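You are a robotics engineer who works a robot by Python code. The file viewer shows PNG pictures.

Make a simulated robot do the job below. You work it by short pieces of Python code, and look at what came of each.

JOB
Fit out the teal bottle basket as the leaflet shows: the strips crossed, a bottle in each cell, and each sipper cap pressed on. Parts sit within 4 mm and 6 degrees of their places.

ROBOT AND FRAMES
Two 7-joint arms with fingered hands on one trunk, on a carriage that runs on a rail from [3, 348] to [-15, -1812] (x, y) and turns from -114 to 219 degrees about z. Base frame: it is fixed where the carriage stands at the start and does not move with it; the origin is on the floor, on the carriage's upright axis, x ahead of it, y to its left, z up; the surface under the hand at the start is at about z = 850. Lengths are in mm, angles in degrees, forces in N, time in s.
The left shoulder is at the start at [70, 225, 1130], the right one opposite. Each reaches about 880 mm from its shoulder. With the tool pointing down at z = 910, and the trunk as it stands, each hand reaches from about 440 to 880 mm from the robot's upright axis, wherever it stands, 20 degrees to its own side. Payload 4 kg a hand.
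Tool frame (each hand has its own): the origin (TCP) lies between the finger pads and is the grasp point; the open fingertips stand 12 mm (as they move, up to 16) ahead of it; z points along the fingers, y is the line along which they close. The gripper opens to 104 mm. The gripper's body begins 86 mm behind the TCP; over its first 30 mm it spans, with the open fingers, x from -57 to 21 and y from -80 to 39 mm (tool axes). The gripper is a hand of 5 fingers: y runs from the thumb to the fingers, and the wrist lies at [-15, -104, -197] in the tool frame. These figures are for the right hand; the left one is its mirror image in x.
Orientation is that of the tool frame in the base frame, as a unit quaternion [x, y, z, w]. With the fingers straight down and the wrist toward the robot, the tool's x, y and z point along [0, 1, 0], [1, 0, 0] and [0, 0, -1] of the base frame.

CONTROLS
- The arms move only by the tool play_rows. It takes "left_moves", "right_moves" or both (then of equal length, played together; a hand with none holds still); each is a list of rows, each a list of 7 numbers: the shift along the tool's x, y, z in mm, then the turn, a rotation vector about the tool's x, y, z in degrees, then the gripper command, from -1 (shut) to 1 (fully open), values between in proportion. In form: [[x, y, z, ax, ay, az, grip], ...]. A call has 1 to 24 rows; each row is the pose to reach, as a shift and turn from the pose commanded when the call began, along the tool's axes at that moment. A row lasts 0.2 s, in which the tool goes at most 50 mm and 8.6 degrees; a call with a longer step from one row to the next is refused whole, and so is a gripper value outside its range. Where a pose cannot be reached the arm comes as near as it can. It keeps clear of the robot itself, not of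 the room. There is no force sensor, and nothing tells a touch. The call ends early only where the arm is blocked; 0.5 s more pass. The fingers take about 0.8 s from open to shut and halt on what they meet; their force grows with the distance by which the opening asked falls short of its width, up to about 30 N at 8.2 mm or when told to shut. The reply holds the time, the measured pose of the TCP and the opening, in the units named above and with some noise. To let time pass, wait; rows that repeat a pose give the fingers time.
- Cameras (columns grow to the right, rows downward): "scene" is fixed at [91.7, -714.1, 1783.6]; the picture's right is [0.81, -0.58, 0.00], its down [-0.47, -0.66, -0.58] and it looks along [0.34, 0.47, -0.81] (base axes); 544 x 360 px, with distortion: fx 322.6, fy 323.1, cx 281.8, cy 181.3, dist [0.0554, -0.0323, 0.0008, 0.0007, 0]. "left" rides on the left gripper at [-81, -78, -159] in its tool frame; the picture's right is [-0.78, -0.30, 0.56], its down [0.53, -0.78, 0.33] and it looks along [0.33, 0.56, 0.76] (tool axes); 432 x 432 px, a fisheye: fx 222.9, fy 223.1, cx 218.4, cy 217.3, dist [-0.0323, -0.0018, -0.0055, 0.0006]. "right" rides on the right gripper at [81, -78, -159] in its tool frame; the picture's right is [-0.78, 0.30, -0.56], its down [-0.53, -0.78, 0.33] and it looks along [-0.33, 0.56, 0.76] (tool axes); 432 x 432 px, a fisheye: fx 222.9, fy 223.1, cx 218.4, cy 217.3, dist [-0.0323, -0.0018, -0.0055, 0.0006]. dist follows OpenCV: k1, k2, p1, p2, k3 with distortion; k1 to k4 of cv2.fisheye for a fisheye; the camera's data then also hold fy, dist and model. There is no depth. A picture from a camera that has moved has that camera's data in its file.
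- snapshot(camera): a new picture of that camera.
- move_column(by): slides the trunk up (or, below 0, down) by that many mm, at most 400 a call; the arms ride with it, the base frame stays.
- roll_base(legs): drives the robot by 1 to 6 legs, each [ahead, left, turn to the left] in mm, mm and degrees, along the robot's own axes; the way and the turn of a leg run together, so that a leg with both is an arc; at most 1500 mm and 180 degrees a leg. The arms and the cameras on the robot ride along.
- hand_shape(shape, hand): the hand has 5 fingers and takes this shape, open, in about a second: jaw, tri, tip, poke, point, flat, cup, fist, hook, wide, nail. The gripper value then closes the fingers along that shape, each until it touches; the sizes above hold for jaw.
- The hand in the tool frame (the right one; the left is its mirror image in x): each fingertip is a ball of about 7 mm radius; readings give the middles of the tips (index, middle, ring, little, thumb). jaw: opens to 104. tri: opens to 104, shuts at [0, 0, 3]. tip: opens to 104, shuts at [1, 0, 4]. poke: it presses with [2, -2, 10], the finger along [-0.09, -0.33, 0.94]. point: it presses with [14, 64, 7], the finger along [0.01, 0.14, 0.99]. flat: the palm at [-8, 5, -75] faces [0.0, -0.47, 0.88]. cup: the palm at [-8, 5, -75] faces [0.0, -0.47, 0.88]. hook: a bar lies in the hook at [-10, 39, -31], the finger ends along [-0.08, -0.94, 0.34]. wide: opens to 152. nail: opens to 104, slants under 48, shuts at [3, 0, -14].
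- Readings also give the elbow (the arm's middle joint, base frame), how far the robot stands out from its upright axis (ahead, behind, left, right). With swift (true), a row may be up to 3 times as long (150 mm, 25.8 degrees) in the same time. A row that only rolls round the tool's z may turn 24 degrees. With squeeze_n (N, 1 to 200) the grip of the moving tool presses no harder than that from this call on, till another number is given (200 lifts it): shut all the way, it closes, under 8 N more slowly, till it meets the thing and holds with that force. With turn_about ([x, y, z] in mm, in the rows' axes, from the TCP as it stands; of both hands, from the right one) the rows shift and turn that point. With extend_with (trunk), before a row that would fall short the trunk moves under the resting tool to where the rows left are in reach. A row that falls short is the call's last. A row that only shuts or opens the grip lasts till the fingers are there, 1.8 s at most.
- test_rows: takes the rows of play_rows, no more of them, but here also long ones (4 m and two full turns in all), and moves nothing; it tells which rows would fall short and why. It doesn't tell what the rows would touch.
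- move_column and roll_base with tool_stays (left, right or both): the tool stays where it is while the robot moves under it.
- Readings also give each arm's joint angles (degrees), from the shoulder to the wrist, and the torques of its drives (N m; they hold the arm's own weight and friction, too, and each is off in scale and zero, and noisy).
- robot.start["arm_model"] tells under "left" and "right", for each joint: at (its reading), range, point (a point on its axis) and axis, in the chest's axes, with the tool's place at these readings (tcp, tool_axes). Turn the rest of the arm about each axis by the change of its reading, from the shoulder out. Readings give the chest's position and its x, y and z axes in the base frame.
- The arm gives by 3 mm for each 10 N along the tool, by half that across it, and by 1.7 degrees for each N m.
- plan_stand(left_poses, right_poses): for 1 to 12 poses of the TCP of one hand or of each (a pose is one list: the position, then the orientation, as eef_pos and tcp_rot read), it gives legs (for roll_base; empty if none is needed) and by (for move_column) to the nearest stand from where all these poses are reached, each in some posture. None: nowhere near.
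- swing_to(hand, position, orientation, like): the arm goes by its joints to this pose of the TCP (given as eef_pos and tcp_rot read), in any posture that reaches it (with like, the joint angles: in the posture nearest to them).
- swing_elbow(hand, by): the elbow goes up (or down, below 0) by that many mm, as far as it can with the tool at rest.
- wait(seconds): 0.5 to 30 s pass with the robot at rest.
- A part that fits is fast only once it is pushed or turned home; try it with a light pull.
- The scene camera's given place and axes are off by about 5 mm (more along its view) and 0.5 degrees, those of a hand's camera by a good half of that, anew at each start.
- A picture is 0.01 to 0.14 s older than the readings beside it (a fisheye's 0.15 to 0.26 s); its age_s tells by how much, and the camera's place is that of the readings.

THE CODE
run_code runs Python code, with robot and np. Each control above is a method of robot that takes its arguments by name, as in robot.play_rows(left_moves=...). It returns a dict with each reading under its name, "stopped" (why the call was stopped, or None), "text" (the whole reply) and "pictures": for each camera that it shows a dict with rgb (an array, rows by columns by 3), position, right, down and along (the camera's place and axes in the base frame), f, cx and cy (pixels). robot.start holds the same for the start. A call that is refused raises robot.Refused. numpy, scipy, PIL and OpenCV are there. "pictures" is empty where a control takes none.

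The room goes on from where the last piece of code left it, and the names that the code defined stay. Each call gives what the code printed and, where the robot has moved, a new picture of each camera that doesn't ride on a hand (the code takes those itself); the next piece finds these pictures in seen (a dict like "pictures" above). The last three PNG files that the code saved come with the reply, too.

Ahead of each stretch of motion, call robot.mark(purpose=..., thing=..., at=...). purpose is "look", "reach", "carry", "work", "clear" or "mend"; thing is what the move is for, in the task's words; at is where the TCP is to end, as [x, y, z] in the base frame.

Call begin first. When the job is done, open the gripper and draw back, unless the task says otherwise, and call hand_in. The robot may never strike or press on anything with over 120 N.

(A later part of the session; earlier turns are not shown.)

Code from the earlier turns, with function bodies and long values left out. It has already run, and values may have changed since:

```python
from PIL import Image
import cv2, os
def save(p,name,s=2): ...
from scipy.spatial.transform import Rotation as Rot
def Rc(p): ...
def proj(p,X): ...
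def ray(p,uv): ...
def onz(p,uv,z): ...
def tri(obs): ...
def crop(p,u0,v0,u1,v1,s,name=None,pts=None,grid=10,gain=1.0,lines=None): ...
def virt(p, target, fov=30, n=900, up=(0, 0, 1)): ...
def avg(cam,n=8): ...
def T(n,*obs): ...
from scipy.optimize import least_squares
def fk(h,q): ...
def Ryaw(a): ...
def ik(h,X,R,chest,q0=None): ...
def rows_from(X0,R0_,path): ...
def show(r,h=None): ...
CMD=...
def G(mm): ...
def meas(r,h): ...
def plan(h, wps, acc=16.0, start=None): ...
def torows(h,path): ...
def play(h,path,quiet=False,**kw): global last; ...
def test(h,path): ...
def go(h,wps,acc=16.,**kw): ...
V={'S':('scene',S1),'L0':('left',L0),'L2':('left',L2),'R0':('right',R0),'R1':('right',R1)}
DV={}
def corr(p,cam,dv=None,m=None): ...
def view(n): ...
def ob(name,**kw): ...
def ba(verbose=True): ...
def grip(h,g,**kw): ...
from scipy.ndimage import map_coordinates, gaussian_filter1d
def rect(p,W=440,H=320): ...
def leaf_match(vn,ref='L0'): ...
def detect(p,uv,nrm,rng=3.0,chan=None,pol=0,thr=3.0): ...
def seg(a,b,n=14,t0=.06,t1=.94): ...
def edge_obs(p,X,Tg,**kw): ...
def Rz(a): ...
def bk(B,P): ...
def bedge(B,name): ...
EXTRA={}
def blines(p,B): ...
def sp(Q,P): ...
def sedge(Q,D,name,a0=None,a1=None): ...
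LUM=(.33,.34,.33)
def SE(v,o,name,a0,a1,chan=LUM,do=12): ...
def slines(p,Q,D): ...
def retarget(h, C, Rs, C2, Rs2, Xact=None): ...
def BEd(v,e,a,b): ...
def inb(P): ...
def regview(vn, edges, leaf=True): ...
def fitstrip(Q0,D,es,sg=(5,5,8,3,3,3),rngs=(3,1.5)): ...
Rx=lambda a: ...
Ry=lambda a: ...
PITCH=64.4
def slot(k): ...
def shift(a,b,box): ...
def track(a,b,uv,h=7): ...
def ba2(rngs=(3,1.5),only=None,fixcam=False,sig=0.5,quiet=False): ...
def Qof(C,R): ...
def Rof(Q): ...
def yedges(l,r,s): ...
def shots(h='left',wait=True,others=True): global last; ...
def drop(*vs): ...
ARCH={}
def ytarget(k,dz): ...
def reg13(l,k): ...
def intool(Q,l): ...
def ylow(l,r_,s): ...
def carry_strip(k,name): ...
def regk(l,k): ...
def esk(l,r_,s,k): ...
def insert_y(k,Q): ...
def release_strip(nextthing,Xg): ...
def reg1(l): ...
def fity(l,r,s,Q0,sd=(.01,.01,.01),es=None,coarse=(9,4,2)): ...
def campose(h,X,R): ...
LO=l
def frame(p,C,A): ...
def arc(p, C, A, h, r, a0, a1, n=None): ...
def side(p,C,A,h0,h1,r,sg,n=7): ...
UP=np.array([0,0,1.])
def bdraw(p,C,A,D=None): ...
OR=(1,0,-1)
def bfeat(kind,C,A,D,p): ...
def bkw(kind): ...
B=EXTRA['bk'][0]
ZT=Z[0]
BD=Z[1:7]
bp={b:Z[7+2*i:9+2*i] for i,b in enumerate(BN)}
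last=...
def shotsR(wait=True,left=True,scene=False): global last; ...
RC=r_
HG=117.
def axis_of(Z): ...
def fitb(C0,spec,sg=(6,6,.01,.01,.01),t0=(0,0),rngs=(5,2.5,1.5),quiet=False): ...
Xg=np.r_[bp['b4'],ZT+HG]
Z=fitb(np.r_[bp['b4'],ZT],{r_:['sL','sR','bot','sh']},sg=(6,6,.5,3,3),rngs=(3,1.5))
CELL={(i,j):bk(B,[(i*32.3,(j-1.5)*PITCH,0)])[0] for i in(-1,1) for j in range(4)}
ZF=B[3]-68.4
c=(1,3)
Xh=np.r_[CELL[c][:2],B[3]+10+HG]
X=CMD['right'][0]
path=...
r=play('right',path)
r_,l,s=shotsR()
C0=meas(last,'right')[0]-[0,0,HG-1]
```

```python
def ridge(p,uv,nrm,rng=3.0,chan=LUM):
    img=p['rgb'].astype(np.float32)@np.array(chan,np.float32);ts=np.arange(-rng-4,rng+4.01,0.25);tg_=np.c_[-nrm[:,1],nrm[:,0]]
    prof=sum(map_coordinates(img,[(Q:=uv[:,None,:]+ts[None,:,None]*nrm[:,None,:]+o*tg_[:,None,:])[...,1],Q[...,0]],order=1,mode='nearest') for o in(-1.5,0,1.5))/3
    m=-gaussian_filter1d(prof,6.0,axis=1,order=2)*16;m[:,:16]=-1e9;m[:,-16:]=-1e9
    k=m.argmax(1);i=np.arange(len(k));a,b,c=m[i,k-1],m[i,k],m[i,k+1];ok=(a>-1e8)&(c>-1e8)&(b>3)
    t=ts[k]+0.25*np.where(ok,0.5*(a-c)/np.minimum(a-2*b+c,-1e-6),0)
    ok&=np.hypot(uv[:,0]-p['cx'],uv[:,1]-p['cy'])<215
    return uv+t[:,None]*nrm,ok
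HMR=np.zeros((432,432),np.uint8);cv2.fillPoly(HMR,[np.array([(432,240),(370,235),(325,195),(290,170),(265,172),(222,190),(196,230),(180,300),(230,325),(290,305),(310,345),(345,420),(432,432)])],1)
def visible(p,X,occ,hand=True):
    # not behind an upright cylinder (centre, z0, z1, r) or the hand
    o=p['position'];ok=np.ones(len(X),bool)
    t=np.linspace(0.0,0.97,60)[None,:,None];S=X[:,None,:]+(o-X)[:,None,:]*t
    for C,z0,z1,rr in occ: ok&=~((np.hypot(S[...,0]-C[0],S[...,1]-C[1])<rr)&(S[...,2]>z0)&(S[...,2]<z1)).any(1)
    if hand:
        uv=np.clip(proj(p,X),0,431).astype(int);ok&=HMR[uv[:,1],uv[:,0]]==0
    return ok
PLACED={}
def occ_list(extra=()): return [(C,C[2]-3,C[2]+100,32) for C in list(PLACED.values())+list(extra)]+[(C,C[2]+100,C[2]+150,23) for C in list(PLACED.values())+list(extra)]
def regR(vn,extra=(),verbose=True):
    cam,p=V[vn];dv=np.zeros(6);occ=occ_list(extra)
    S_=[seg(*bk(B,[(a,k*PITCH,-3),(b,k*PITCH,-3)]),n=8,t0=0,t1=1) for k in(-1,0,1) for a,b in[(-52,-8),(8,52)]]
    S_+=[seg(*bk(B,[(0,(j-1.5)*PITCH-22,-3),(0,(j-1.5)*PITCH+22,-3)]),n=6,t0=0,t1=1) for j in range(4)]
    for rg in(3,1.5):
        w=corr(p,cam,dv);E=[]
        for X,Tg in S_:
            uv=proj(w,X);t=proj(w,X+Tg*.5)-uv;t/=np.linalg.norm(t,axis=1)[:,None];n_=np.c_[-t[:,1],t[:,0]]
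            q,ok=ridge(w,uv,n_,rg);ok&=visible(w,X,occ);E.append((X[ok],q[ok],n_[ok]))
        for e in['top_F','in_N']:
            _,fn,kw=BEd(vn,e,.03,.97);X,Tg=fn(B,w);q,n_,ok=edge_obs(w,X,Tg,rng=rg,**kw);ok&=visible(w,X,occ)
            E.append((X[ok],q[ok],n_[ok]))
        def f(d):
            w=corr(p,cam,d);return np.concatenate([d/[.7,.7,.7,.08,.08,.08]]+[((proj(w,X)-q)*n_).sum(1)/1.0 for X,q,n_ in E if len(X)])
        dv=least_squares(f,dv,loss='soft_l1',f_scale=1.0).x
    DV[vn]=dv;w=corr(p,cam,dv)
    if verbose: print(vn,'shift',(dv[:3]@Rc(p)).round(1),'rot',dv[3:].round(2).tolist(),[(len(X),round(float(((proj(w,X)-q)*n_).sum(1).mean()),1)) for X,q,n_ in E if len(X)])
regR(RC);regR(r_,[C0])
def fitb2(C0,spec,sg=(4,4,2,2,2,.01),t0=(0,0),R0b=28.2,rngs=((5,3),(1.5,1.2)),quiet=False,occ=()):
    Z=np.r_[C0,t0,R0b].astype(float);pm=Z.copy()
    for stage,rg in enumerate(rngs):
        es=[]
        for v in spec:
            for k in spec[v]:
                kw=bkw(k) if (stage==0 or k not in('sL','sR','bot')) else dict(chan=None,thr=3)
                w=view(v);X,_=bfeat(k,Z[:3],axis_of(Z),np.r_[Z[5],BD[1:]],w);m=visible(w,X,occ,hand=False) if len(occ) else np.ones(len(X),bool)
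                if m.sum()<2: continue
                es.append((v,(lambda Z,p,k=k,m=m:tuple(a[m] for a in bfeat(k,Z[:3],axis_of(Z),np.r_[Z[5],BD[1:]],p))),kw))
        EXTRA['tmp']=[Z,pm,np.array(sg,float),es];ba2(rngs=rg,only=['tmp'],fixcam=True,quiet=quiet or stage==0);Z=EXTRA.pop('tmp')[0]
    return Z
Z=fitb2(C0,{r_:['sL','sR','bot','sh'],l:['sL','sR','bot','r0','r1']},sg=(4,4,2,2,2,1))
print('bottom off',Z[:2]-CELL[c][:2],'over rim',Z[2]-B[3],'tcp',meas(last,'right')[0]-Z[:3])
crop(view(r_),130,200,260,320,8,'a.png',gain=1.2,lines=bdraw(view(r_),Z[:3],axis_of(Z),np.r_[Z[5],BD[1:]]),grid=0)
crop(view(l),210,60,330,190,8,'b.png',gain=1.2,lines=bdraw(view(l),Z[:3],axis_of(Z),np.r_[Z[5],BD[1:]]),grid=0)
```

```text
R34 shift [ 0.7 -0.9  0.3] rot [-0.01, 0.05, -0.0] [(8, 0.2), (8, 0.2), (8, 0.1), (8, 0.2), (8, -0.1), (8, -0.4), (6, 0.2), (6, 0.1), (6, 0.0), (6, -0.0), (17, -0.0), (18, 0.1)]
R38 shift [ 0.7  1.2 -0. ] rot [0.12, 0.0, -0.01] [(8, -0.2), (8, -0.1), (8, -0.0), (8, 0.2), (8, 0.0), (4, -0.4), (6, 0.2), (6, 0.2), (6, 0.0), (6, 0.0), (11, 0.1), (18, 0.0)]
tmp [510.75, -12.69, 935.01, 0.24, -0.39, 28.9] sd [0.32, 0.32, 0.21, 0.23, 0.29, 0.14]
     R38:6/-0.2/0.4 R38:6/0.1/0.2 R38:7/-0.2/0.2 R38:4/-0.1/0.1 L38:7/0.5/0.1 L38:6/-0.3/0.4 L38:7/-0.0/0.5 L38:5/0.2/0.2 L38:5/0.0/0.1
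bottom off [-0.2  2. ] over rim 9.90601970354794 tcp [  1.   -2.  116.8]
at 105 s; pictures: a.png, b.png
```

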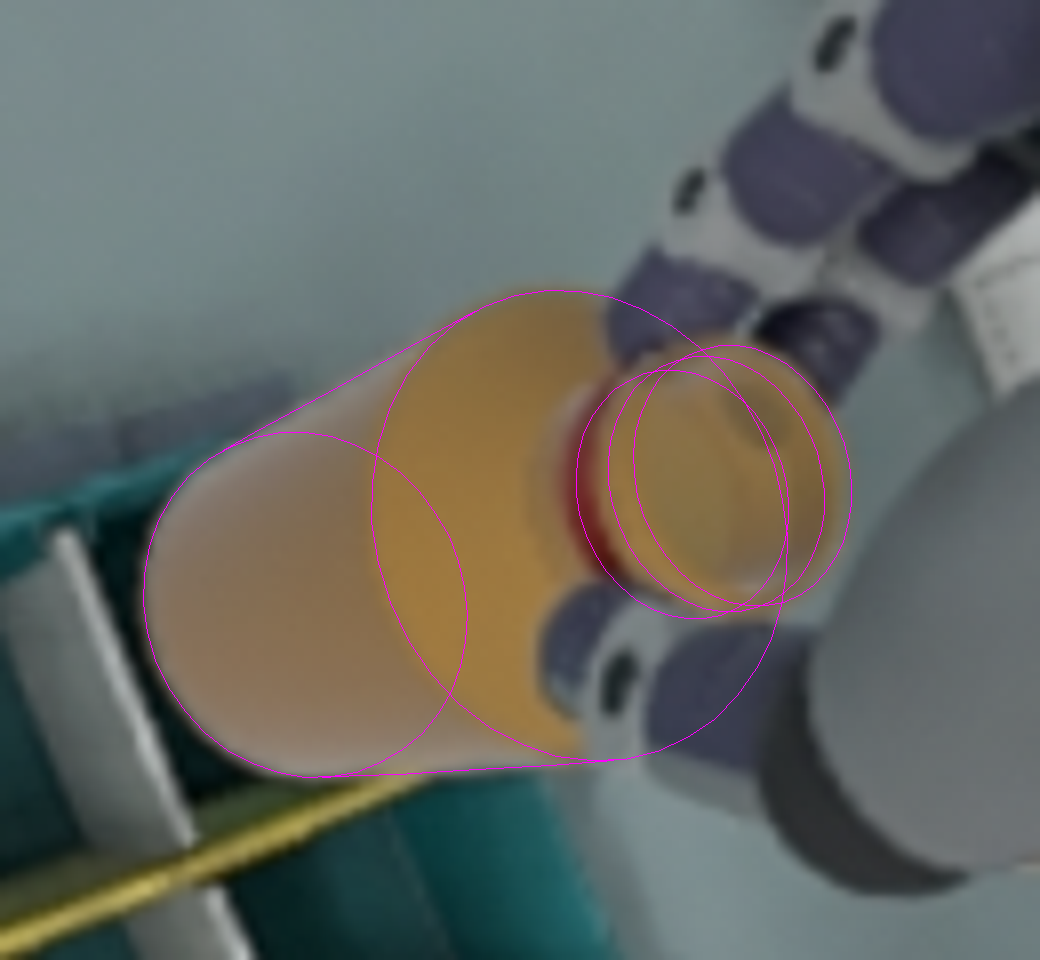

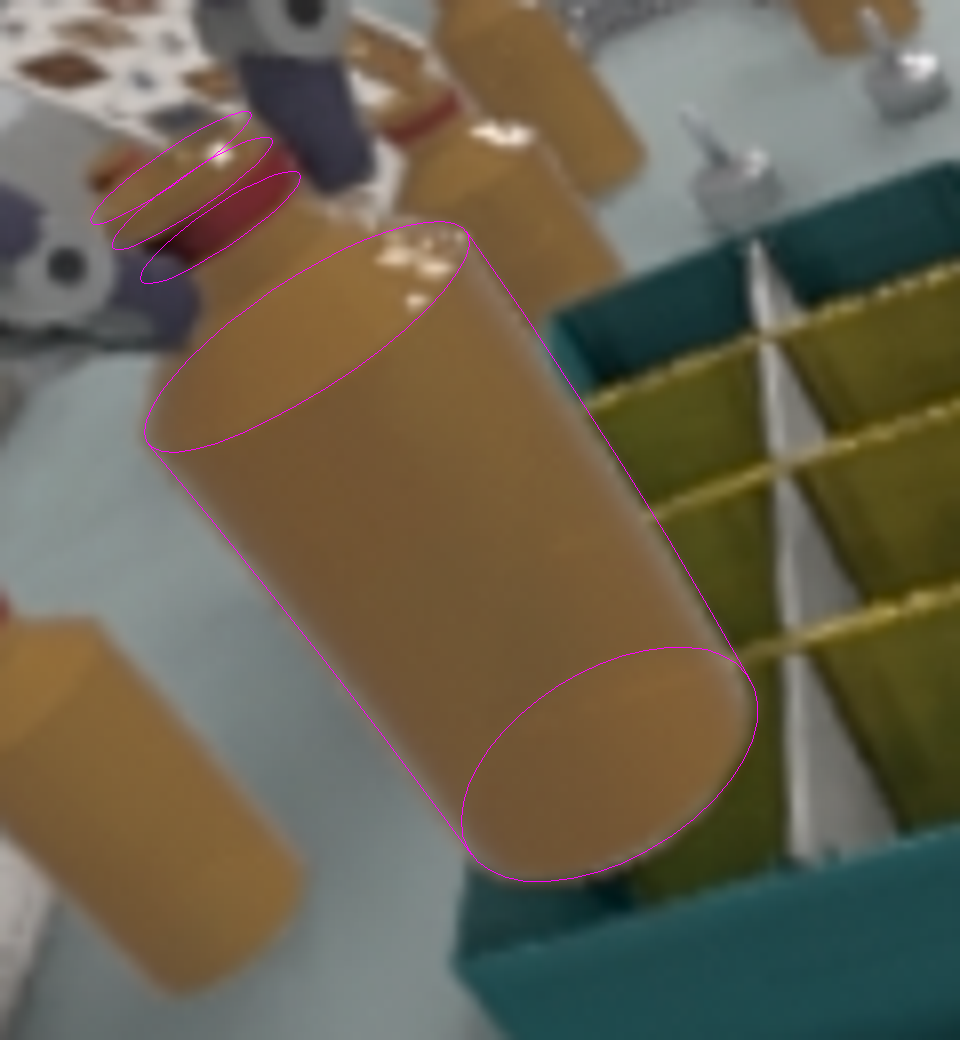

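```python
def Raxis(A):
    v=np.cross(UP,A);s_=np.linalg.norm(v);return Rot.from_rotvec(v/max(s_,1e-9)*np.arcsin(s_)).as_matrix()
def enter(c,Z,depth=14):
    A=axis_of(Z);A=UP+(A-UP)*(1.0 if np.hypot(Z[3],Z[4])>0.8 else 0);A/=np.linalg.norm(A)
    X,R=retarget('right',Z[:3],Raxis(A),np.r_[CELL[c][:2],B[3]+2.5],np.eye(3))
    return go('right',[dict(X=X,R=R,v=6),dict(X=X-[0,0,2.5+depth],v=7)])
r=enter(c,Z);print(r['right_fingertips'])
drop(r_,l);r_,l,s=shotsR(wait=False)
crop(view(r_),100,180,260,340,6,'a.png',gain=1.4,grid=0)
crop(view(l),210,60,380,200,6,'b.png',gain=1.2,grid=0)
```

```text
right 4 rows t 105.6 at [ 510.9  -16.8 1027.4] err [-0.4 -0.2 -0.8] rot [-0.06, 0.15, -0.16] gap 20.2 q [55, 13, -68, 100, 37, -75, 33] 
[[9.6, 16.5, 4.2], [-7.4, 16.9, 4.4], [-25.0, -3.4, -65.3], [-37.2, -4.9, -71.3], [0.6, -20.3, 3.1]]
at 106 s; pictures: scene, a.png, b.png
```

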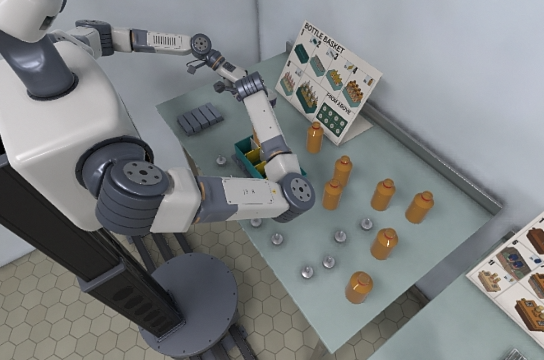

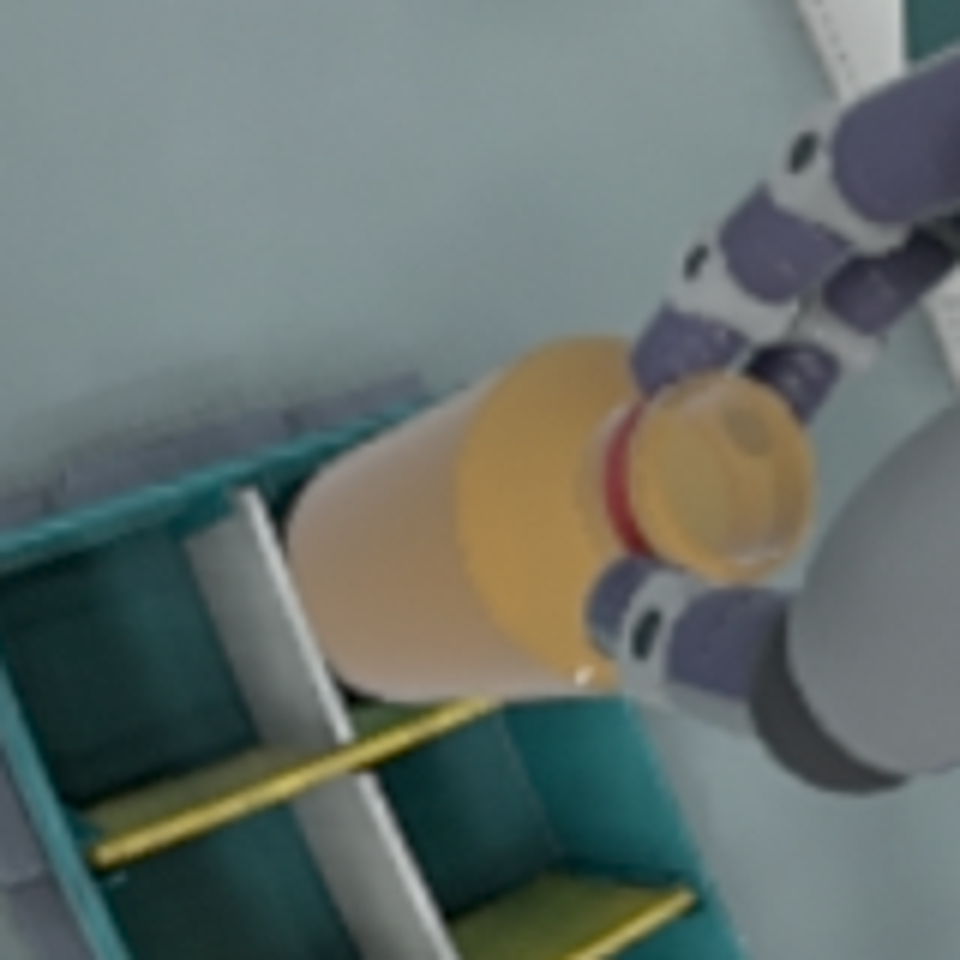

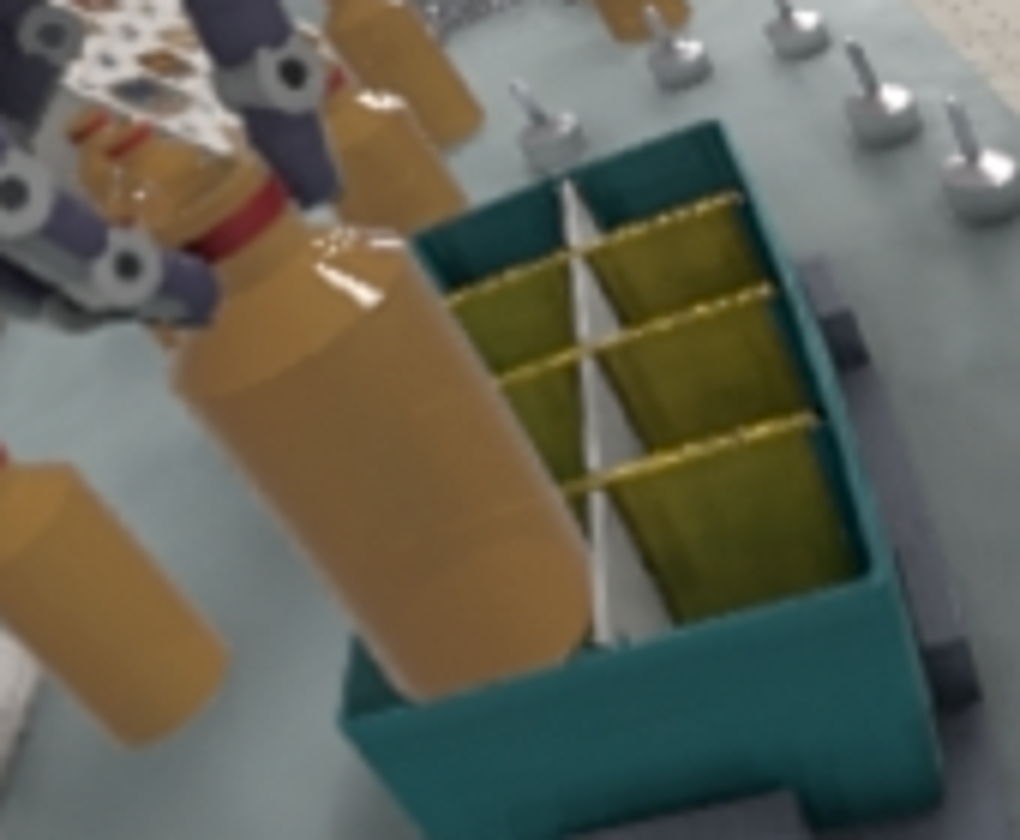

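```python
drop(r_,l)
def lower(depth=14):
    X=CMD['right'][0];d=(B[3]-depth)-ZF+1.0
    return go('right',[dict(X=X-[0,0,d-8],v=14),dict(X=X-[0,0,d],v=5)])
r=lower();print(r['right_fingertips'],r['right_joint torques'])
r_,l,s=shotsR()
C0=np.r_[CELL[c][:2],ZF];regR(r_,[C0])
def bfeat(kind,C,A,D,p):
    if kind=='sL': return side(p,C,A,25,D[1]-6,D[0],1)
    if kind=='sR': return side(p,C,A,25,D[1]-6,D[0],-1)
    if kind=='uL': return side(p,C,A,72,D[1]-3,D[0],1,4)
    if kind=='uR': return side(p,C,A,72,D[1]-3,D[0],-1,4)
    if kind=='bot': return arc(p,C,A,0,D[0],-55,55)
    if kind=='sh': return arc(p,C,A,D[1],D[0],-55,55)
    if kind=='r0': return arc(p,C,A,D[3],D[2],-50,50,5)
    if kind=='r1': return arc(p,C,A,D[4],D[2],-50,50,5)
    if kind=='top': return arc(p,C,A,D[5],D[2],115,245,7)
Z=fitb2(C0,{r_:['sh','uL'],l:['uL','uR','sh','r0','r1']},sg=(4,4,3,.01,.01,.01),rngs=((3,),(1.5,)))
print('off',Z[:2]-CELL[c][:2],'base z',Z[2],ZF,meas(last,'right')[0]-CMD['right'][0])
crop(view(l),220,80,380,200,6,'b.png',gain=1.2,grid=0,lines=bdraw(view(l),Z[:3],UP,np.r_[28.2,BD[1:]])[1:])
```

```text
right 6 rows t 107.3 at [510.  -15.6 973.4] err [-1.3  1.   0.6] rot [-0.1, 0.05, -0.16] gap 21.0 q [51, 13, -71, 96, 34, -69, 33] 
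[[9.6, 16.5, 4.2], [-7.4, 16.9, 4.4], [-25.0, -3.4, -65.3], [-37.2, -4.9, -71.3], [0.6, -20.3, 3.1]] [9.86, -1.9, 4.65, 3.6, -0.31, 0.31, -0.07]
R40 shift [-0.4  0.4 -0.2] rot [0.02, -0.02, 0.0] [(8, -0.2), (8, -0.1), (8, -0.0), (8, 0.2), (8, 0.0), (1, -0.4), (6, 0.2), (6, 0.1), (6, -0.0), (6, -0.0), (10, -0.1), (14, 0.1)]
tmp [513.16, -17.19, 857.47, -0.0, -0.0, 28.2] sd [0.45, 0.5, 0.43, 0.01, 0.01, 0.01]
     R40:1/-1.7/0.0 R40:3/0.0/0.6 L40:2/0.7/0.3 L40:4/0.1/0.2 L40:5/-0.0/0.2 L40:4/0.1/0.1 L40:4/-0.0/0.1
off [ 2.2 -2.5] base z 857.4733988181171 856.7046218776977 [-1.   0.9  0.6]
at 108 s; pictures: scene, b.png
```

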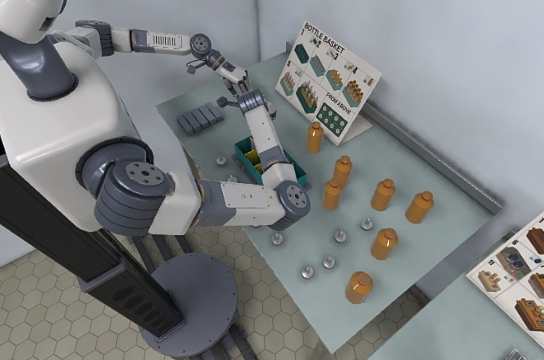

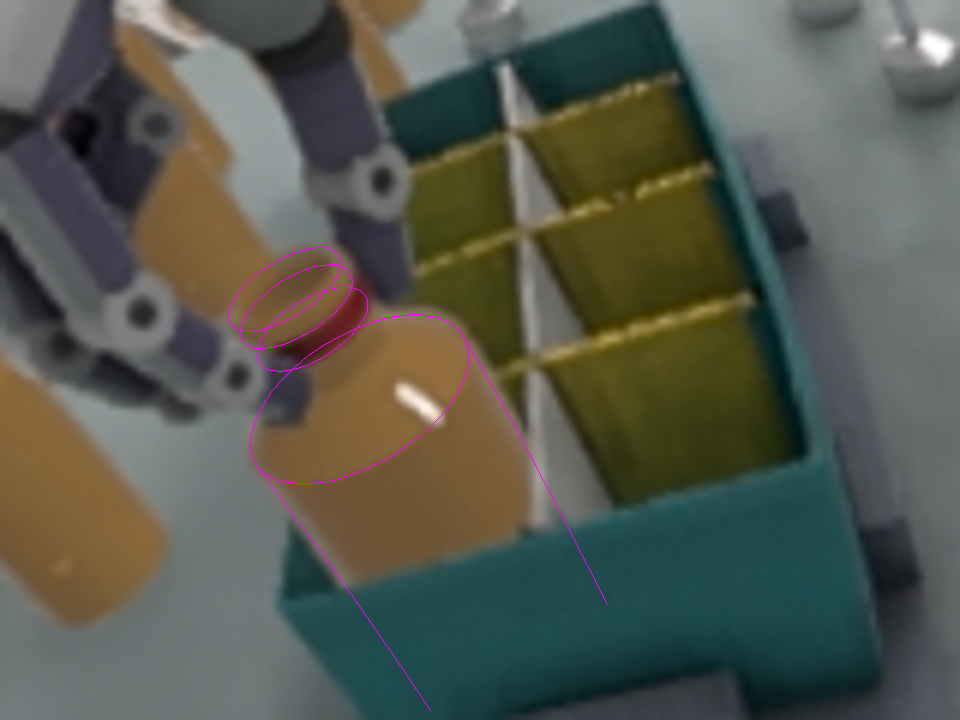

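```python
drop(r_,l)
ORD=['first','second','third','fourth','fifth','sixth','seventh','eighth']
def release_reach(c,b,yaw,n):
    X,R,_=CMD['right']
    robot.mark(purpose='clear',thing=ORD[n-1]+' bottle',at=[float(X[0]),float(X[1]),1020])
    play('right',[(X,R,G(46))],quiet=True);PLACED[c]=np.r_[CELL[c][:2],ZF]
    Xg=np.r_[bp[b],ZT+HG]
    robot.mark(purpose='reach',thing=ORD[n]+' bottle',at=Xg.tolist())
    path=plan('right',[dict(X=X+[0,0,22],v=14),dict(X=np.r_[X[:2],1030],v=30,b=22),dict(X=np.r_[Xg[:2],1025],R=Ryaw(yaw),g=G(52),b=24),dict(X=Xg+[0,0,24],v=22),dict(X=Xg,v=10)],acc=12)
    t=test('right',path)
    if 'every row' not in t: raise RuntimeError(t)
    play('right',path)
    return check_bottle(b)
def check_bottle(b):
    r_,l,s=shotsR(wait=False,left=False)
    Z=fitb2(np.r_[bp[b],ZT],{r_:['sL','sR','bot','sh']},sg=(6,6,.01,.01,.01,.01),quiet=True)
    w=view(r_);uv=proj(w,np.r_[bp[b],ZT+60])[0].round().astype(int);col=w['rgb'][uv[1]-3:uv[1]+4,uv[0]-3:uv[0]+4].reshape(-1,3).mean(0)
    crop(w,130,180,270,320,4,'a.png',lines=bdraw(w,np.r_[bp[b],ZT],UP)[:2],grid=0);drop(r_)
    e=Z[:2]-meas(last,'right')[0][:2];ok=col[0]-col[2]>20 and np.linalg.norm(e)<4
    print('bottle rel. tcp',e,'colour',col,'ok',ok);return ok
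def carry_bottle(c,n,zc=1072,via=()):
    r=grip('right',-1,squeeze_n=12)
    if not 17<r['right_finger_gap']<30: raise RuntimeError('gap')
    Xh=np.r_[CELL[c][:2]+[0.3,-1.0],B[3]+10+HG];X=CMD['right'][0]
    robot.mark(purpose='carry',thing=ORD[n]+' bottle',at=[float(Xh[0]),float(Xh[1]),float(ZF+HG)])
    path=plan('right',[dict(X=X+[0,0,15],v=12),dict(X=np.r_[X[:2],zc],v=35,b=28)]+list(via)+[dict(X=np.r_[Xh[:2],max(zc-2,1070)],R=Ryaw(42),v=42,b=14),dict(X=Xh,v=14)],acc=9)
    t=test('right',path)
    if 'every row' not in t: raise RuntimeError(t)
    r=play('right',path);print(r['right_fingertips'])
    return measure_bottle(c)
def measure_bottle(c):
    r_,l,s=shotsR();C0=meas(last,'right')[0]-[0,0,HG]
    regR(r_,[C0])
    Z=fitb2(C0,{r_:['sL','sR','bot','sh'],l:['sL','sR','uL','uR','bot','sh','r0','r1']},sg=(4,4,1.5,2,2,.01),R0b=28.7,occ=[(C,C[2],C[2]+96,30) for C in PLACED.values()]+[(C,C[2]+96,C[2]+126,22) for C in PLACED.values()])
    print('bottom off',Z[:2]-CELL[c][:2],'over rim',round(Z[2]-B[3],1),'tilt',Z[3:5],'tcp-base',meas(last,'right')[0]-Z[:3])
    D=np.r_[Z[5],BD[1:]];u,v=proj(view(l),Z[:3]+[0,0,55])[0].astype(int)
    W=Image.new('RGB',(1400,700));W.paste(crop(view(r_),125,190,265,330,5,gain=1.3,lines=bdraw(view(r_),Z[:3],axis_of(Z),D)[:2],grid=0),(0,0))
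    W.paste(crop(view(l),u-70,v-70,u+70,v+70,5,gain=1.3,lines=bdraw(view(l),Z[:3],axis_of(Z),D),grid=0),(700,0));W.save('b.png');drop(r_,l)
    return Z
ok=release_reach((1,3),'b3',32,1)
if ok: Z=carry_bottle((-1,3),1)
```

```text
right 16 rows t 113.0 at [ 567.2 -341.4  967.5] err [ 1.1  0.5 -1.5] rot [0.16, 0.04, 0.0] gap 50.2 q [44, 53, -56, 100, 58, -52, 9] 
bottle rel. tcp [-2.1 -1.6] colour [140.5 102.4  48.2] ok True
right 1 rows t 114.6 at [ 567.1 -341.9  967.3] err [ 1.   0.  -1.7] rot [0.16, 0.04, 0.0] gap 22.8 q [44, 53, -56, 100, 58, -52, 9] 
right 16 rows t 118.3 at [ 446.9  -16.4 1051.8] err [ 0.2 -1.2 -0.3] rot [0.26, 0.01, -0.16] gap 21.0 q [56, 14, -71, 113, 35, -83, 43] 
[[8.4, 18.3, 4.0], [-8.9, 19.0, 4.5], [-24.8, -4.9, -65.6], [-36.7, -5.7, -71.3], [-0.5, -19.0, 3.1]]
R42 shift [0.6 0.5 0. ] rot [0.07, 0.01, -0.03] [(8, -0.2), (8, -0.2), (8, 0.0), (3, 0.1), (2, 0.2), (6, 0.2), (6, 0.1), (2, 0.0), (6, -0.1), (17, 0.0)]
tmp [446.02, -16.51, 935.97, 1.82, 0.87, 28.7] sd [0.29, 0.29, 0.21, 0.24, 0.28, 0.01]
     R42:6/-0.6/0.2 R42:7/0.4/0.3 R42:7/-0.4/0.2 R42:3/-0.6/0.4 L42:6/-0.0/0.4 L42:6/0.8/0.2 L42:4/0.2/0.1 L42:4/-0.1/0.3 L42:7/0.0/0.3 L42:6/0.4/0.2 L42:3/-0.2/0.2 L42:5/-0.1/0.4
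bottom off [-0.4 -2.3] over rim 10.9 tilt [1.8 0.9] tcp-base [  1.   -0.1 115.9]
at 119 s; pictures: scene, a.png, b.png
```

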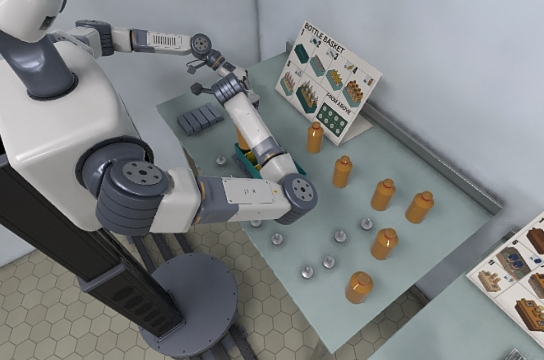

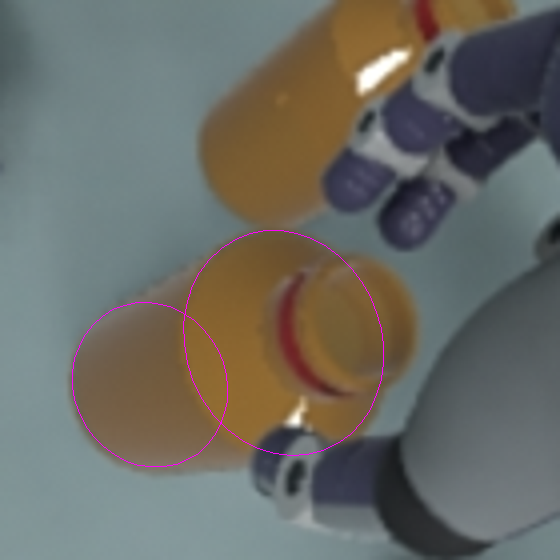

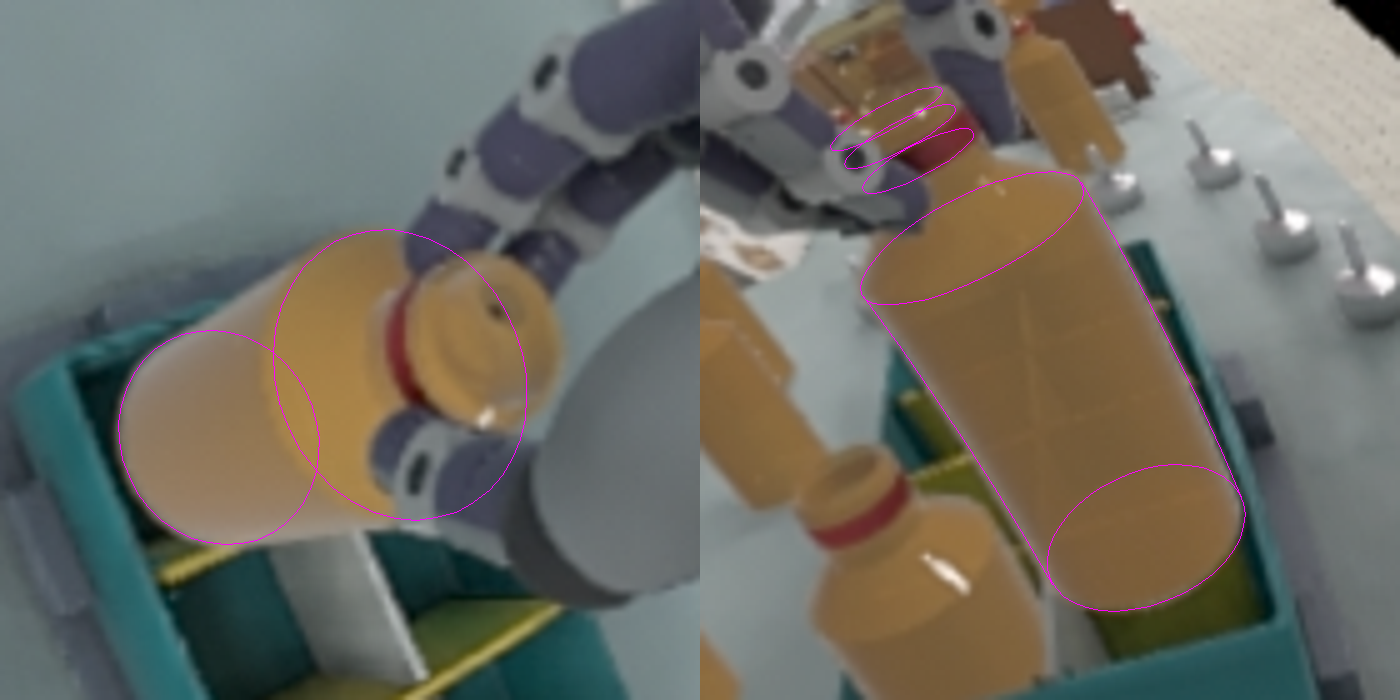

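```python
for v in ['R35','R36','R41','R42','L42']: V[v]=ARCH[v]
# D: silhouette radius, shoulder height, ring radius, ring low, ring high, height, shoulder radius, bottom radius, mouth radius
def bfeat(kind,C,A,D,p):
    if kind=='sL': return side(p,C,A,12,66,D[0],1)
    if kind=='sR': return side(p,C,A,12,66,D[0],-1)
    if kind=='uL': return side(p,C,A,72,D[1]-3,D[0],1,4)
    if kind=='uR': return side(p,C,A,72,D[1]-3,D[0],-1,4)
    if kind=='bot': return arc(p,C,A,0,D[7],-65,65)
    if kind=='sh': return arc(p,C,A,D[1],D[6],-50,50)
    if kind=='shf': return arc(p,C,A,D[1],D[0],80,125,4)
    if kind=='r0': return arc(p,C,A,D[3],D[2],-35,35,5)
    if kind=='r1': return arc(p,C,A,D[4],D[2],-35,35,5)
    if kind=='top': return arc(p,C,A,D[5],D[8],115,245,7)
def bkw2(k):
    if k in('r0','r1'): return dict(chan=(0,1,0),thr=2.5)
    if k=='sh': return dict(chan=(.7,.3,-.3),thr=1.2)
    if k=='top': return dict(chan=OR,thr=3)
    return dict(chan=None,thr=3)
BD9=np.r_[28.4,91.7,14.5,112,118.7,123.7,28.2,28.4,14.8]
items=[('R35',0,['sL','sR','bot','sh','r0','r1','top']),('R36',0,['sL','sR','bot','sh','r0','r1']),('R41',1,['sL','sR','bot','sh','r0','r1','top']),(RC,2,['sL','sR','bot','sh','r0','r1']),(RC,1,['sh','r0','r1','top']),
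       ('L13',2,['sL','sR','bot','sh','r0','r1','top']),('L13',3,['sL','sR','bot','sh','r0','r1']),('L6',1,['sL','sR','bot','sh','r0','r1']),('L6',4,['sL','sR','bot','sh','r0','r1','top']),('L42',5,['uL','uR','sh','r0','r1','top'])]
P0=[bp['b4'],bp['b3'],[475.4,-358.1],bp['b1'],bp['b2'],CELL[(1,3)][:2]]
Z=np.r_[BD9,np.concatenate([P0[i] for _,i,_ in items])];es=[]
for j,(v,i,ks) in enumerate(items):
    for k in ks: es.append((v,(lambda Z,p,k=k,j=j,i=i:bfeat(k,np.r_[Z[9+2*j:11+2*j],ZF if i==5 else ZT],UP,Z[:9],p)),bkw2(k)))
EXTRA['tmp']=[Z,Z.copy(),np.r_[[2]*9,[1.0]*(2*len(items))],es];ba2(rngs=(2.5,1.5),only=['tmp'],fixcam=True);Z=EXTRA.pop('tmp')[0];BD9=Z[:9]
print([(v,(Z[9+2*j:11+2*j]-P0[i]).round(1).tolist()) for j,(v,i,_) in enumerate(items)])
def bdraw(p,C,A,D=None):
    D=BD9
    return [proj(p,arc(p,C,A,h,r,-180,180,40)[0]) for h,r in[(0,D[7]),(D[1],D[6]),(D[3],D[2]),(D[4],D[2]),(D[5],D[8])]]+[proj(p,side(p,C,A,0,D[1],D[0],s)[0]) for s in(-1,1)]
def fitb2(C0,spec,sg=(4,4,2,2,2),t0=(0,0),rngs=((5,3),(1.8,1.3)),quiet=False,occ=(),R0b=None):
    Z=np.r_[C0,t0].astype(float);pm=Z.copy();sg=sg[:5]
    for stage,rg in enumerate(rngs):
        es=[]
        for v in spec:
            for k in spec[v]:
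                if stage==0 and len(rngs)>1 and k in('r0','r1'): continue
                kw=bkw(k) if (stage==0 and len(rngs)>1) else bkw2(k)
                if k=='sh': kw=bkw2(k)
                w=view(v);X,_=bfeat(k,Z[:3],axis_of(Z),BD9,w);m=visible(w,X,occ,hand=False) if len(occ) else np.ones(len(X),bool)
                if m.sum()<2: continue
                es.append((v,(lambda Z,p,k=k,m=m:tuple(a[m] for a in bfeat(k,Z[:3],axis_of(Z),BD9,p))),kw))
        EXTRA['tmp']=[Z,pm,np.array(sg,float),es];ba2(rngs=rg,only=['tmp'],fixcam=True,quiet=quiet or stage<len(rngs)-1);Z=EXTRA.pop('tmp')[0]
    return Z
C0=meas(last,'right')[0]-[0,0,HG]
for spec in [{'R42':['sL','sR','bot','sh','r0','r1','top']},{'R42':['sL','sR','bot','sh','r0','r1','top'],'L42':['sL','sR','uL','uR','bot','sh','r0','r1']}]:
    Z=fitb2(C0+[0,0,1],spec,sg=(4,4,1,2,2));print(Z[:2]-CELL[(-1,3)][:2])
crop(view('R42'),135,205,255,315,9,'a.png',gain=1.2,lines=bdraw(view('R42'),Z[:3],axis_of(Z)),grid=0)
```

```text
tmp [28.45, 91.7, 14.12, 112.63, 119.21, 123.95, 27.36, 28.11, 14.74, 463.54, -303.31, 463.5, -302.56, 564.65, -342.88, 474.54, -359.34, 566.18, -342.76, 475.22, -357.49, 678.45, -115.07, 565.28, -342.19, 652.95, -292.7, 511.8, -17.98] sd [0.1, 0.42, 0.3, 0.35, 0.34, 0.42, 0.29, 0.22, 0.32, 0.25, 0.16, 0.27, 0.15, 0.26, 0.15, 0.3, 0.24, 0.32, 0.33, 0.22, 0.41, 0.38, 0.26, 0.32, 0.28, 0.41, 0.26, 0.31, 0.51]
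     R35:6/-0.9/0.2 R35:7/0.2/0.2 R35:9/-0.2/0.3 R35:6/-0.2/0.1 R35:5/0.1/0.2 R35:5/0.1/0.2 R35:7/-0.2/0.3 R36:6/-0.3/0.2 R36:7/0.1/0.1 R36:9/0.1/0.3 R36:7/0.2/0.4 R36:5/-0.0/0.2 R36:5/-0.2/0.2 R41:7/-0.3/0.2 R41:6/0.3/0.6 R41:8/0.2/0.1 R41:6/-0.1/0.4 R41:5/0.1/0.1 R41:5/-0.0/0.2 R41:7/0.0/0.1 R34:7/-0.4/0.2 R34:6/0.8/0.7 R34:9/-0.1/0.3 R34:7/0.2/0.4 R34:5/-0.0/0.1 R34:2/-0.5/1.2 R34:7/-0.1/0.3 R34:5/-0.1/0.1 R34:5/0.4/0.3 R34:7/0.0/0.1 L13:7/0.4/0.1 L13:7/-0.4/0.3 L13:9/0.1/0.4 L13:7/0.1/0.2 L13:5/-0.1/0.1 L13:5/-0.2/0.1 L13:7/0.2/0.2 L13:7/0.6/0.3 L13:2/-0.0/0.1 L13:9/0.3/0.4 L13:7/-0.1/0.3 L13:5/-0.2/0.2 L13:5/-0.2/0.2 L6:7/0.3/0.1 L6:7/-1.0/0.1 L6:9/-0.1/0.5 L6:6/0.1/0.3 L6:5/-0.1/0.1 L6:5/-0.0/0.2 L6:7/0.4/0.2 L6:7/-0.8/0.2 L6:9/-0.4/0.3 L6:7/0.2/0.2 L6:5/0.1/0.1 L6:5/0.0/0.1 L6:7/0.1/0.2 L42:4/-0.3/0.1 L42:4/0.1/0.7 L42:7/-0.1/0.2 L42:5/0.1/0.1 L42:5/0.2/0.1 L42:4/-0.1/0.6
[('R35', [-0.1, -0.6]), ('R36', [-0.2, 0.1]), ('R41', [-1.5, -0.9]), ('R34', [-0.9, -1.2]), ('R34', [0.1, -0.8]), ('L13', [-0.2, 0.6]), ('L13', [-0.3, 0.8]), ('L6', [-0.8, -0.2]), ('L6', [-0.9, 0.1]), ('L42', [0.8, -3.3])]
tmp [444.58, -17.01, 936.83, 0.57, 1.49] sd [0.32, 0.22, 0.65, 0.21, 0.17]
     R42:6/-0.2/0.1 R42:7/0.1/0.1 R42:9/0.0/0.2 R42:7/0.1/0.3 R42:5/0.2/0.5 R42:5/-0.1/0.1 R42:7/-0.1/0.1
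[-1.8 -2.8]
tmp [445.97, -16.72, 935.8, 0.3, 1.24] sd [0.28, 0.24, 0.17, 0.17, 0.17]
     R42:6/-0.6/0.1 R42:7/0.2/0.2 R42:9/-0.6/0.1 R42:7/-0.3/0.3 R42:5/0.0/0.5 R42:5/-0.3/0.1 R42:7/-0.1/0.2 L42:7/0.5/0.2 L42:2/0.8/0.1 L42:3/0.5/0.3 L42:9/-0.2/0.6 L42:6/0.3/0.7 L42:4/0.3/0.2 L42:5/0.3/0.3
[-0.4 -2.6]
at 119 s; pictures: a.png
```

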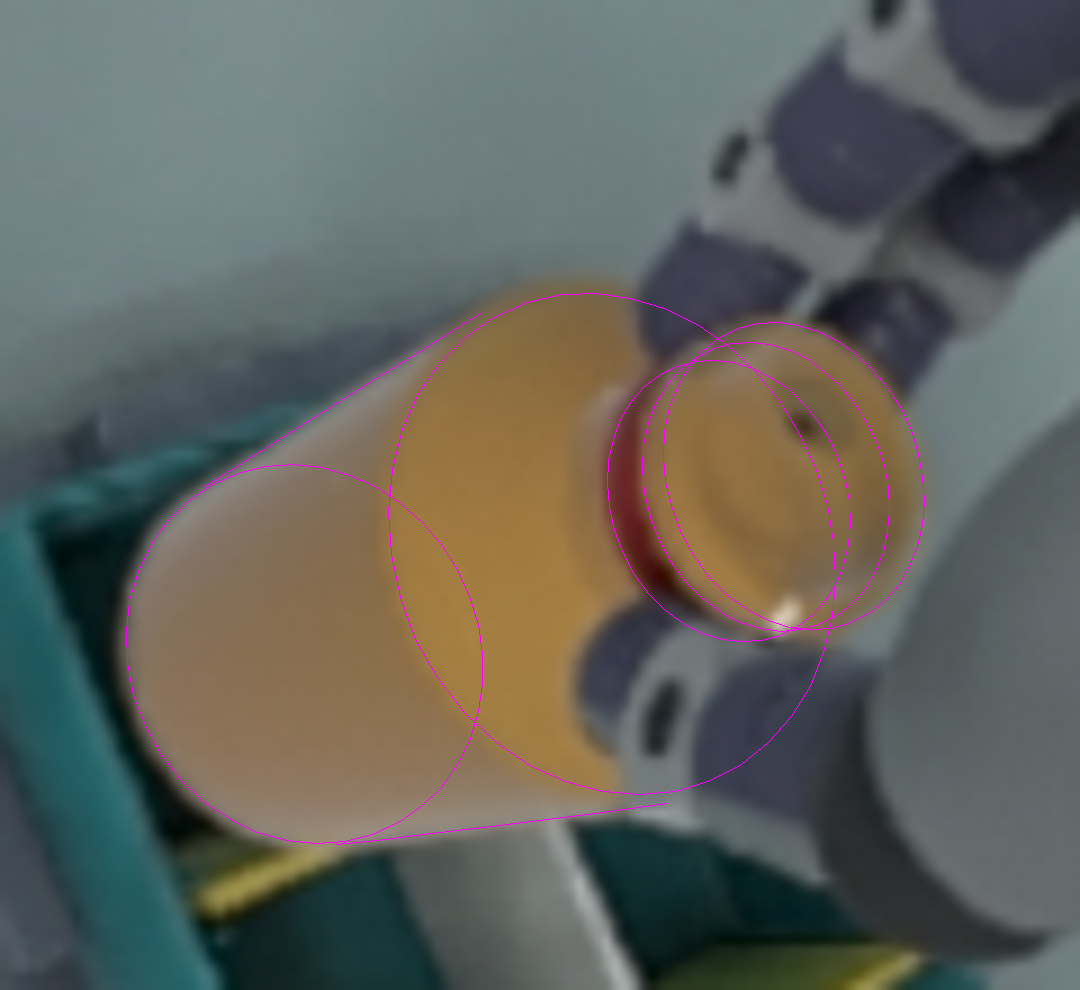

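```python
drop('R35','R36','R41','R42','L42')
Z[0]-=0.4
def place_bottle(c,Z):
    r=enter(c,Z);e=meas(r,'right')[0]-CMD['right'][0]
    if e[2]>2.0: raise RuntimeError('caught on the rim?')
    r=lower()
    p=avg('left',2);q=avg('right',2);u,v=proj(view(LO),CELL[c]+[0,0,20])[0].astype(int)
    W=Image.new('RGB',(1400,700));W.paste(crop(q,110,170,285,345,4,gain=1.3,grid=0),(0,0));W.paste(crop(p,u-70,v-70,u+70,v+70,5,gain=1.3,grid=0),(700,0));W.save('c.png')
place_bottle((-1,3),Z)
```

```text
right 4 rows t 120.0 at [ 447.2  -14.8 1027. ] err [ 0.3  0.3 -0.4] rot [-0.15, 0.2, -0.26] gap 21.0 q [53, 15, -72, 112, 33, -79, 43] 
right 6 rows t 121.7 at [447.3 -14.1 974.8] err [0.4 1.  2.8] rot [0.11, -0.04, -0.26] gap 21.8 q [48, 16, -75, 108, 27, -72, 42]
at 122 s; pictures: scene, c.png
```

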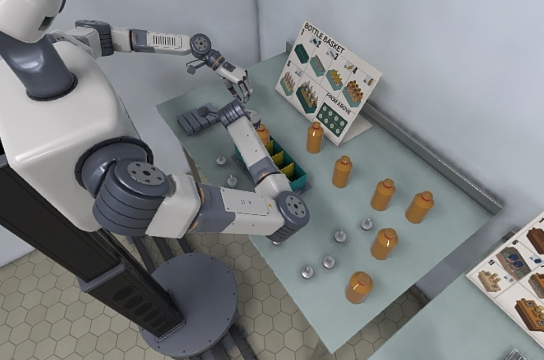

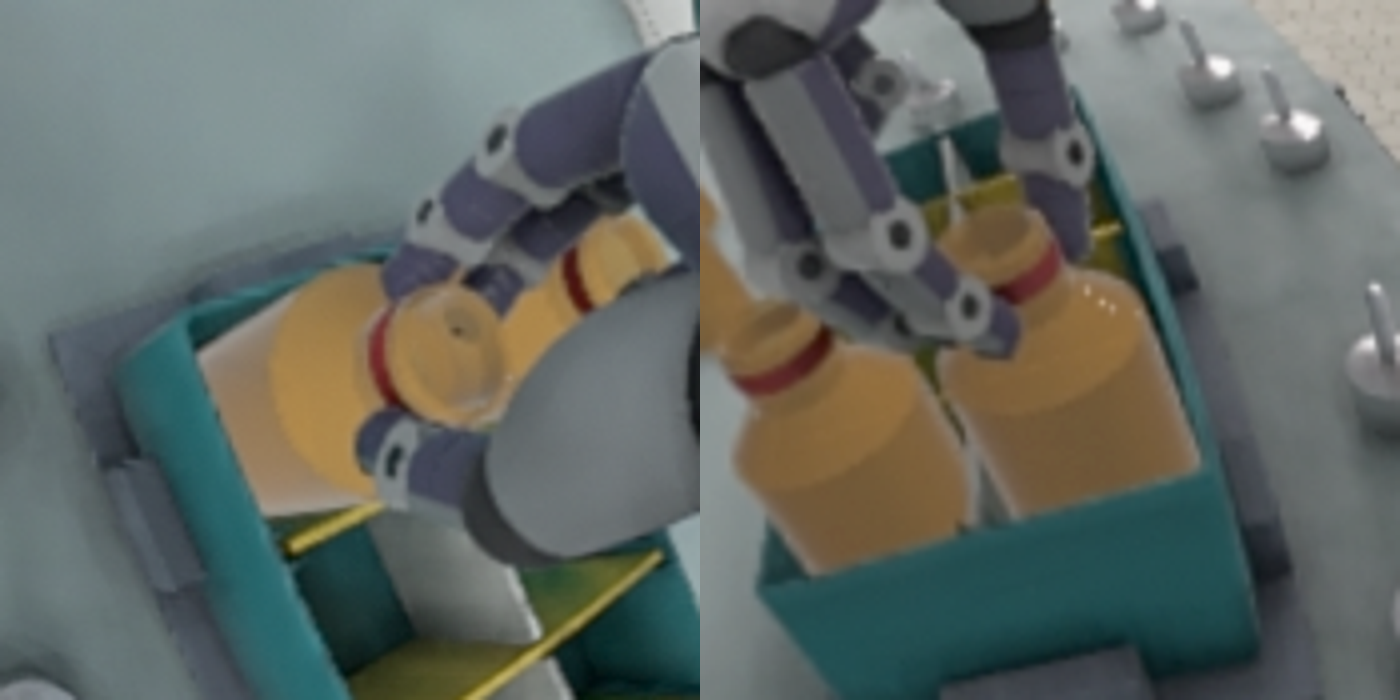

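```python
ZF=858.2
def measure_bottle(c):
    r_,l,s=shotsR();C0=meas(last,'right')[0]-[0,0,HG-1]
    regR(r_,[C0])
    Z=fitb2(C0,{r_:['sL','sR','bot','sh','r0','r1','top'],l:['sL','sR','uL','uR','bot','sh','r0','r1']},sg=(4,4,1.2,2,2),occ=[(C,C[2],C[2]+96,31) for C in PLACED.values()]+[(C,C[2]+96,C[2]+127,23) for C in PLACED.values()])
    print('bottom off',Z[:2]-CELL[c][:2],'over rim',round(Z[2]-B[3],1),'tilt',Z[3:5],'tcp-base',meas(last,'right')[0]-Z[:3])
    u,v=proj(view(l),Z[:3]+[0,0,55])[0].astype(int)
    W=Image.new('RGB',(1400,700));W.paste(crop(view(r_),125,190,265,330,5,gain=1.3,lines=bdraw(view(r_),Z[:3],axis_of(Z))[:2],grid=0),(0,0))
    W.paste(crop(view(l),u-70,max(v-70,0),u+70,max(v-70,0)+140,5,gain=1.3,lines=bdraw(view(l),Z[:3],axis_of(Z)),grid=0),(700,0));W.save('b.png');drop(r_,l)
    return Z
def check_bottle(b):
    r_,l,s=shotsR(wait=False,left=False)
    Z=fitb2(np.r_[bp[b],ZT],{r_:['sL','sR','bot','sh','r0','r1']},sg=(6,6,.01,.01,.01),quiet=True)
    w=view(r_);uv=proj(w,np.r_[bp[b],ZT+80])[0].round().astype(int);col=w['rgb'][uv[1]-3:uv[1]+4,uv[0]-3:uv[0]+4].reshape(-1,3).mean(0)
    crop(w,130,180,270,320,4,'a.png',lines=bdraw(w,np.r_[bp[b],ZT],UP)[:2],grid=0);drop(r_)
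    e=Z[:2]-meas(last,'right')[0][:2];ok=col[0]-col[2]>20 and np.linalg.norm(e)<4
    print('bottle rel. tcp',e,'colour',col,'ok',ok);return ok
ok=release_reach((-1,3),'b1',38,2)
if ok: Z=carry_bottle((1,2),2)
```

```text
right 14 rows t 126.5 at [ 679.9 -114.9  968.3] err [ 1.2  0.9 -0.7] rot [-0.05, -0.1, -0.1] gap 50.6 q [60, 14, -65, 65, 52, -55, 7] 
bottle rel. tcp [-3.9 -0.8] colour [121.6  82.2  49.7] ok True
right 1 rows t 128.1 at [ 679.9 -114.9  968.2] err [ 1.2  0.9 -0.8] rot [-0.05, -0.1, -0.1] gap 22.6 q [60, 14, -65, 65, 52, -55, 7] 
right 11 rows t 130.7 at [ 510.   -80.3 1052.8] err [-0.8 -0.3  0.7] rot [0.0, 0.0, -0.16] gap 22.4 q [58, 24, -67, 108, 44, -75, 33] 
[[9.4, 15.8, 3.7], [-9.4, 18.2, 3.7], [-24.3, -5.5, -66.3], [-37.3, -5.7, -70.3], [1.7, -19.2, 3.0]]
R44 shift [0.6 1.7 0.3] rot [0.08, -0.0, 0.0] [(8, -0.1), (8, -0.1), (8, 0.0), (3, 0.2), (8, -0.1), (4, 0.1), (6, 0.2), (6, 0.1), (6, 0.0), (1, -0.3), (6, 0.0), (16, 0.0)]
tmp [510.46, -80.53, 935.95, 0.07, 0.5] sd [0.3, 0.38, 0.2, 0.18, 0.23]
     R44:3/0.2/0.4 R44:6/-0.1/0.2 R44:6/-0.2/0.4 R44:5/-0.2/0.2 R44:5/-0.0/0.3 R44:7/-0.2/0.1 L44:5/0.4/0.2 L44:4/-0.4/0.1 L44:4/0.6/0.0 L44:4/-0.0/0.1 L44:2/0.2/0.3 L44:7/0.1/0.4 L44:4/-0.0/0.1 L44:5/-0.1/0.1
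bottom off [-0.1 -1.5] over rim 10.8 tilt [0.1 0.5] tcp-base [ -0.6   0.1 116.4]
at 131 s; pictures: scene, a.png, b.png
```

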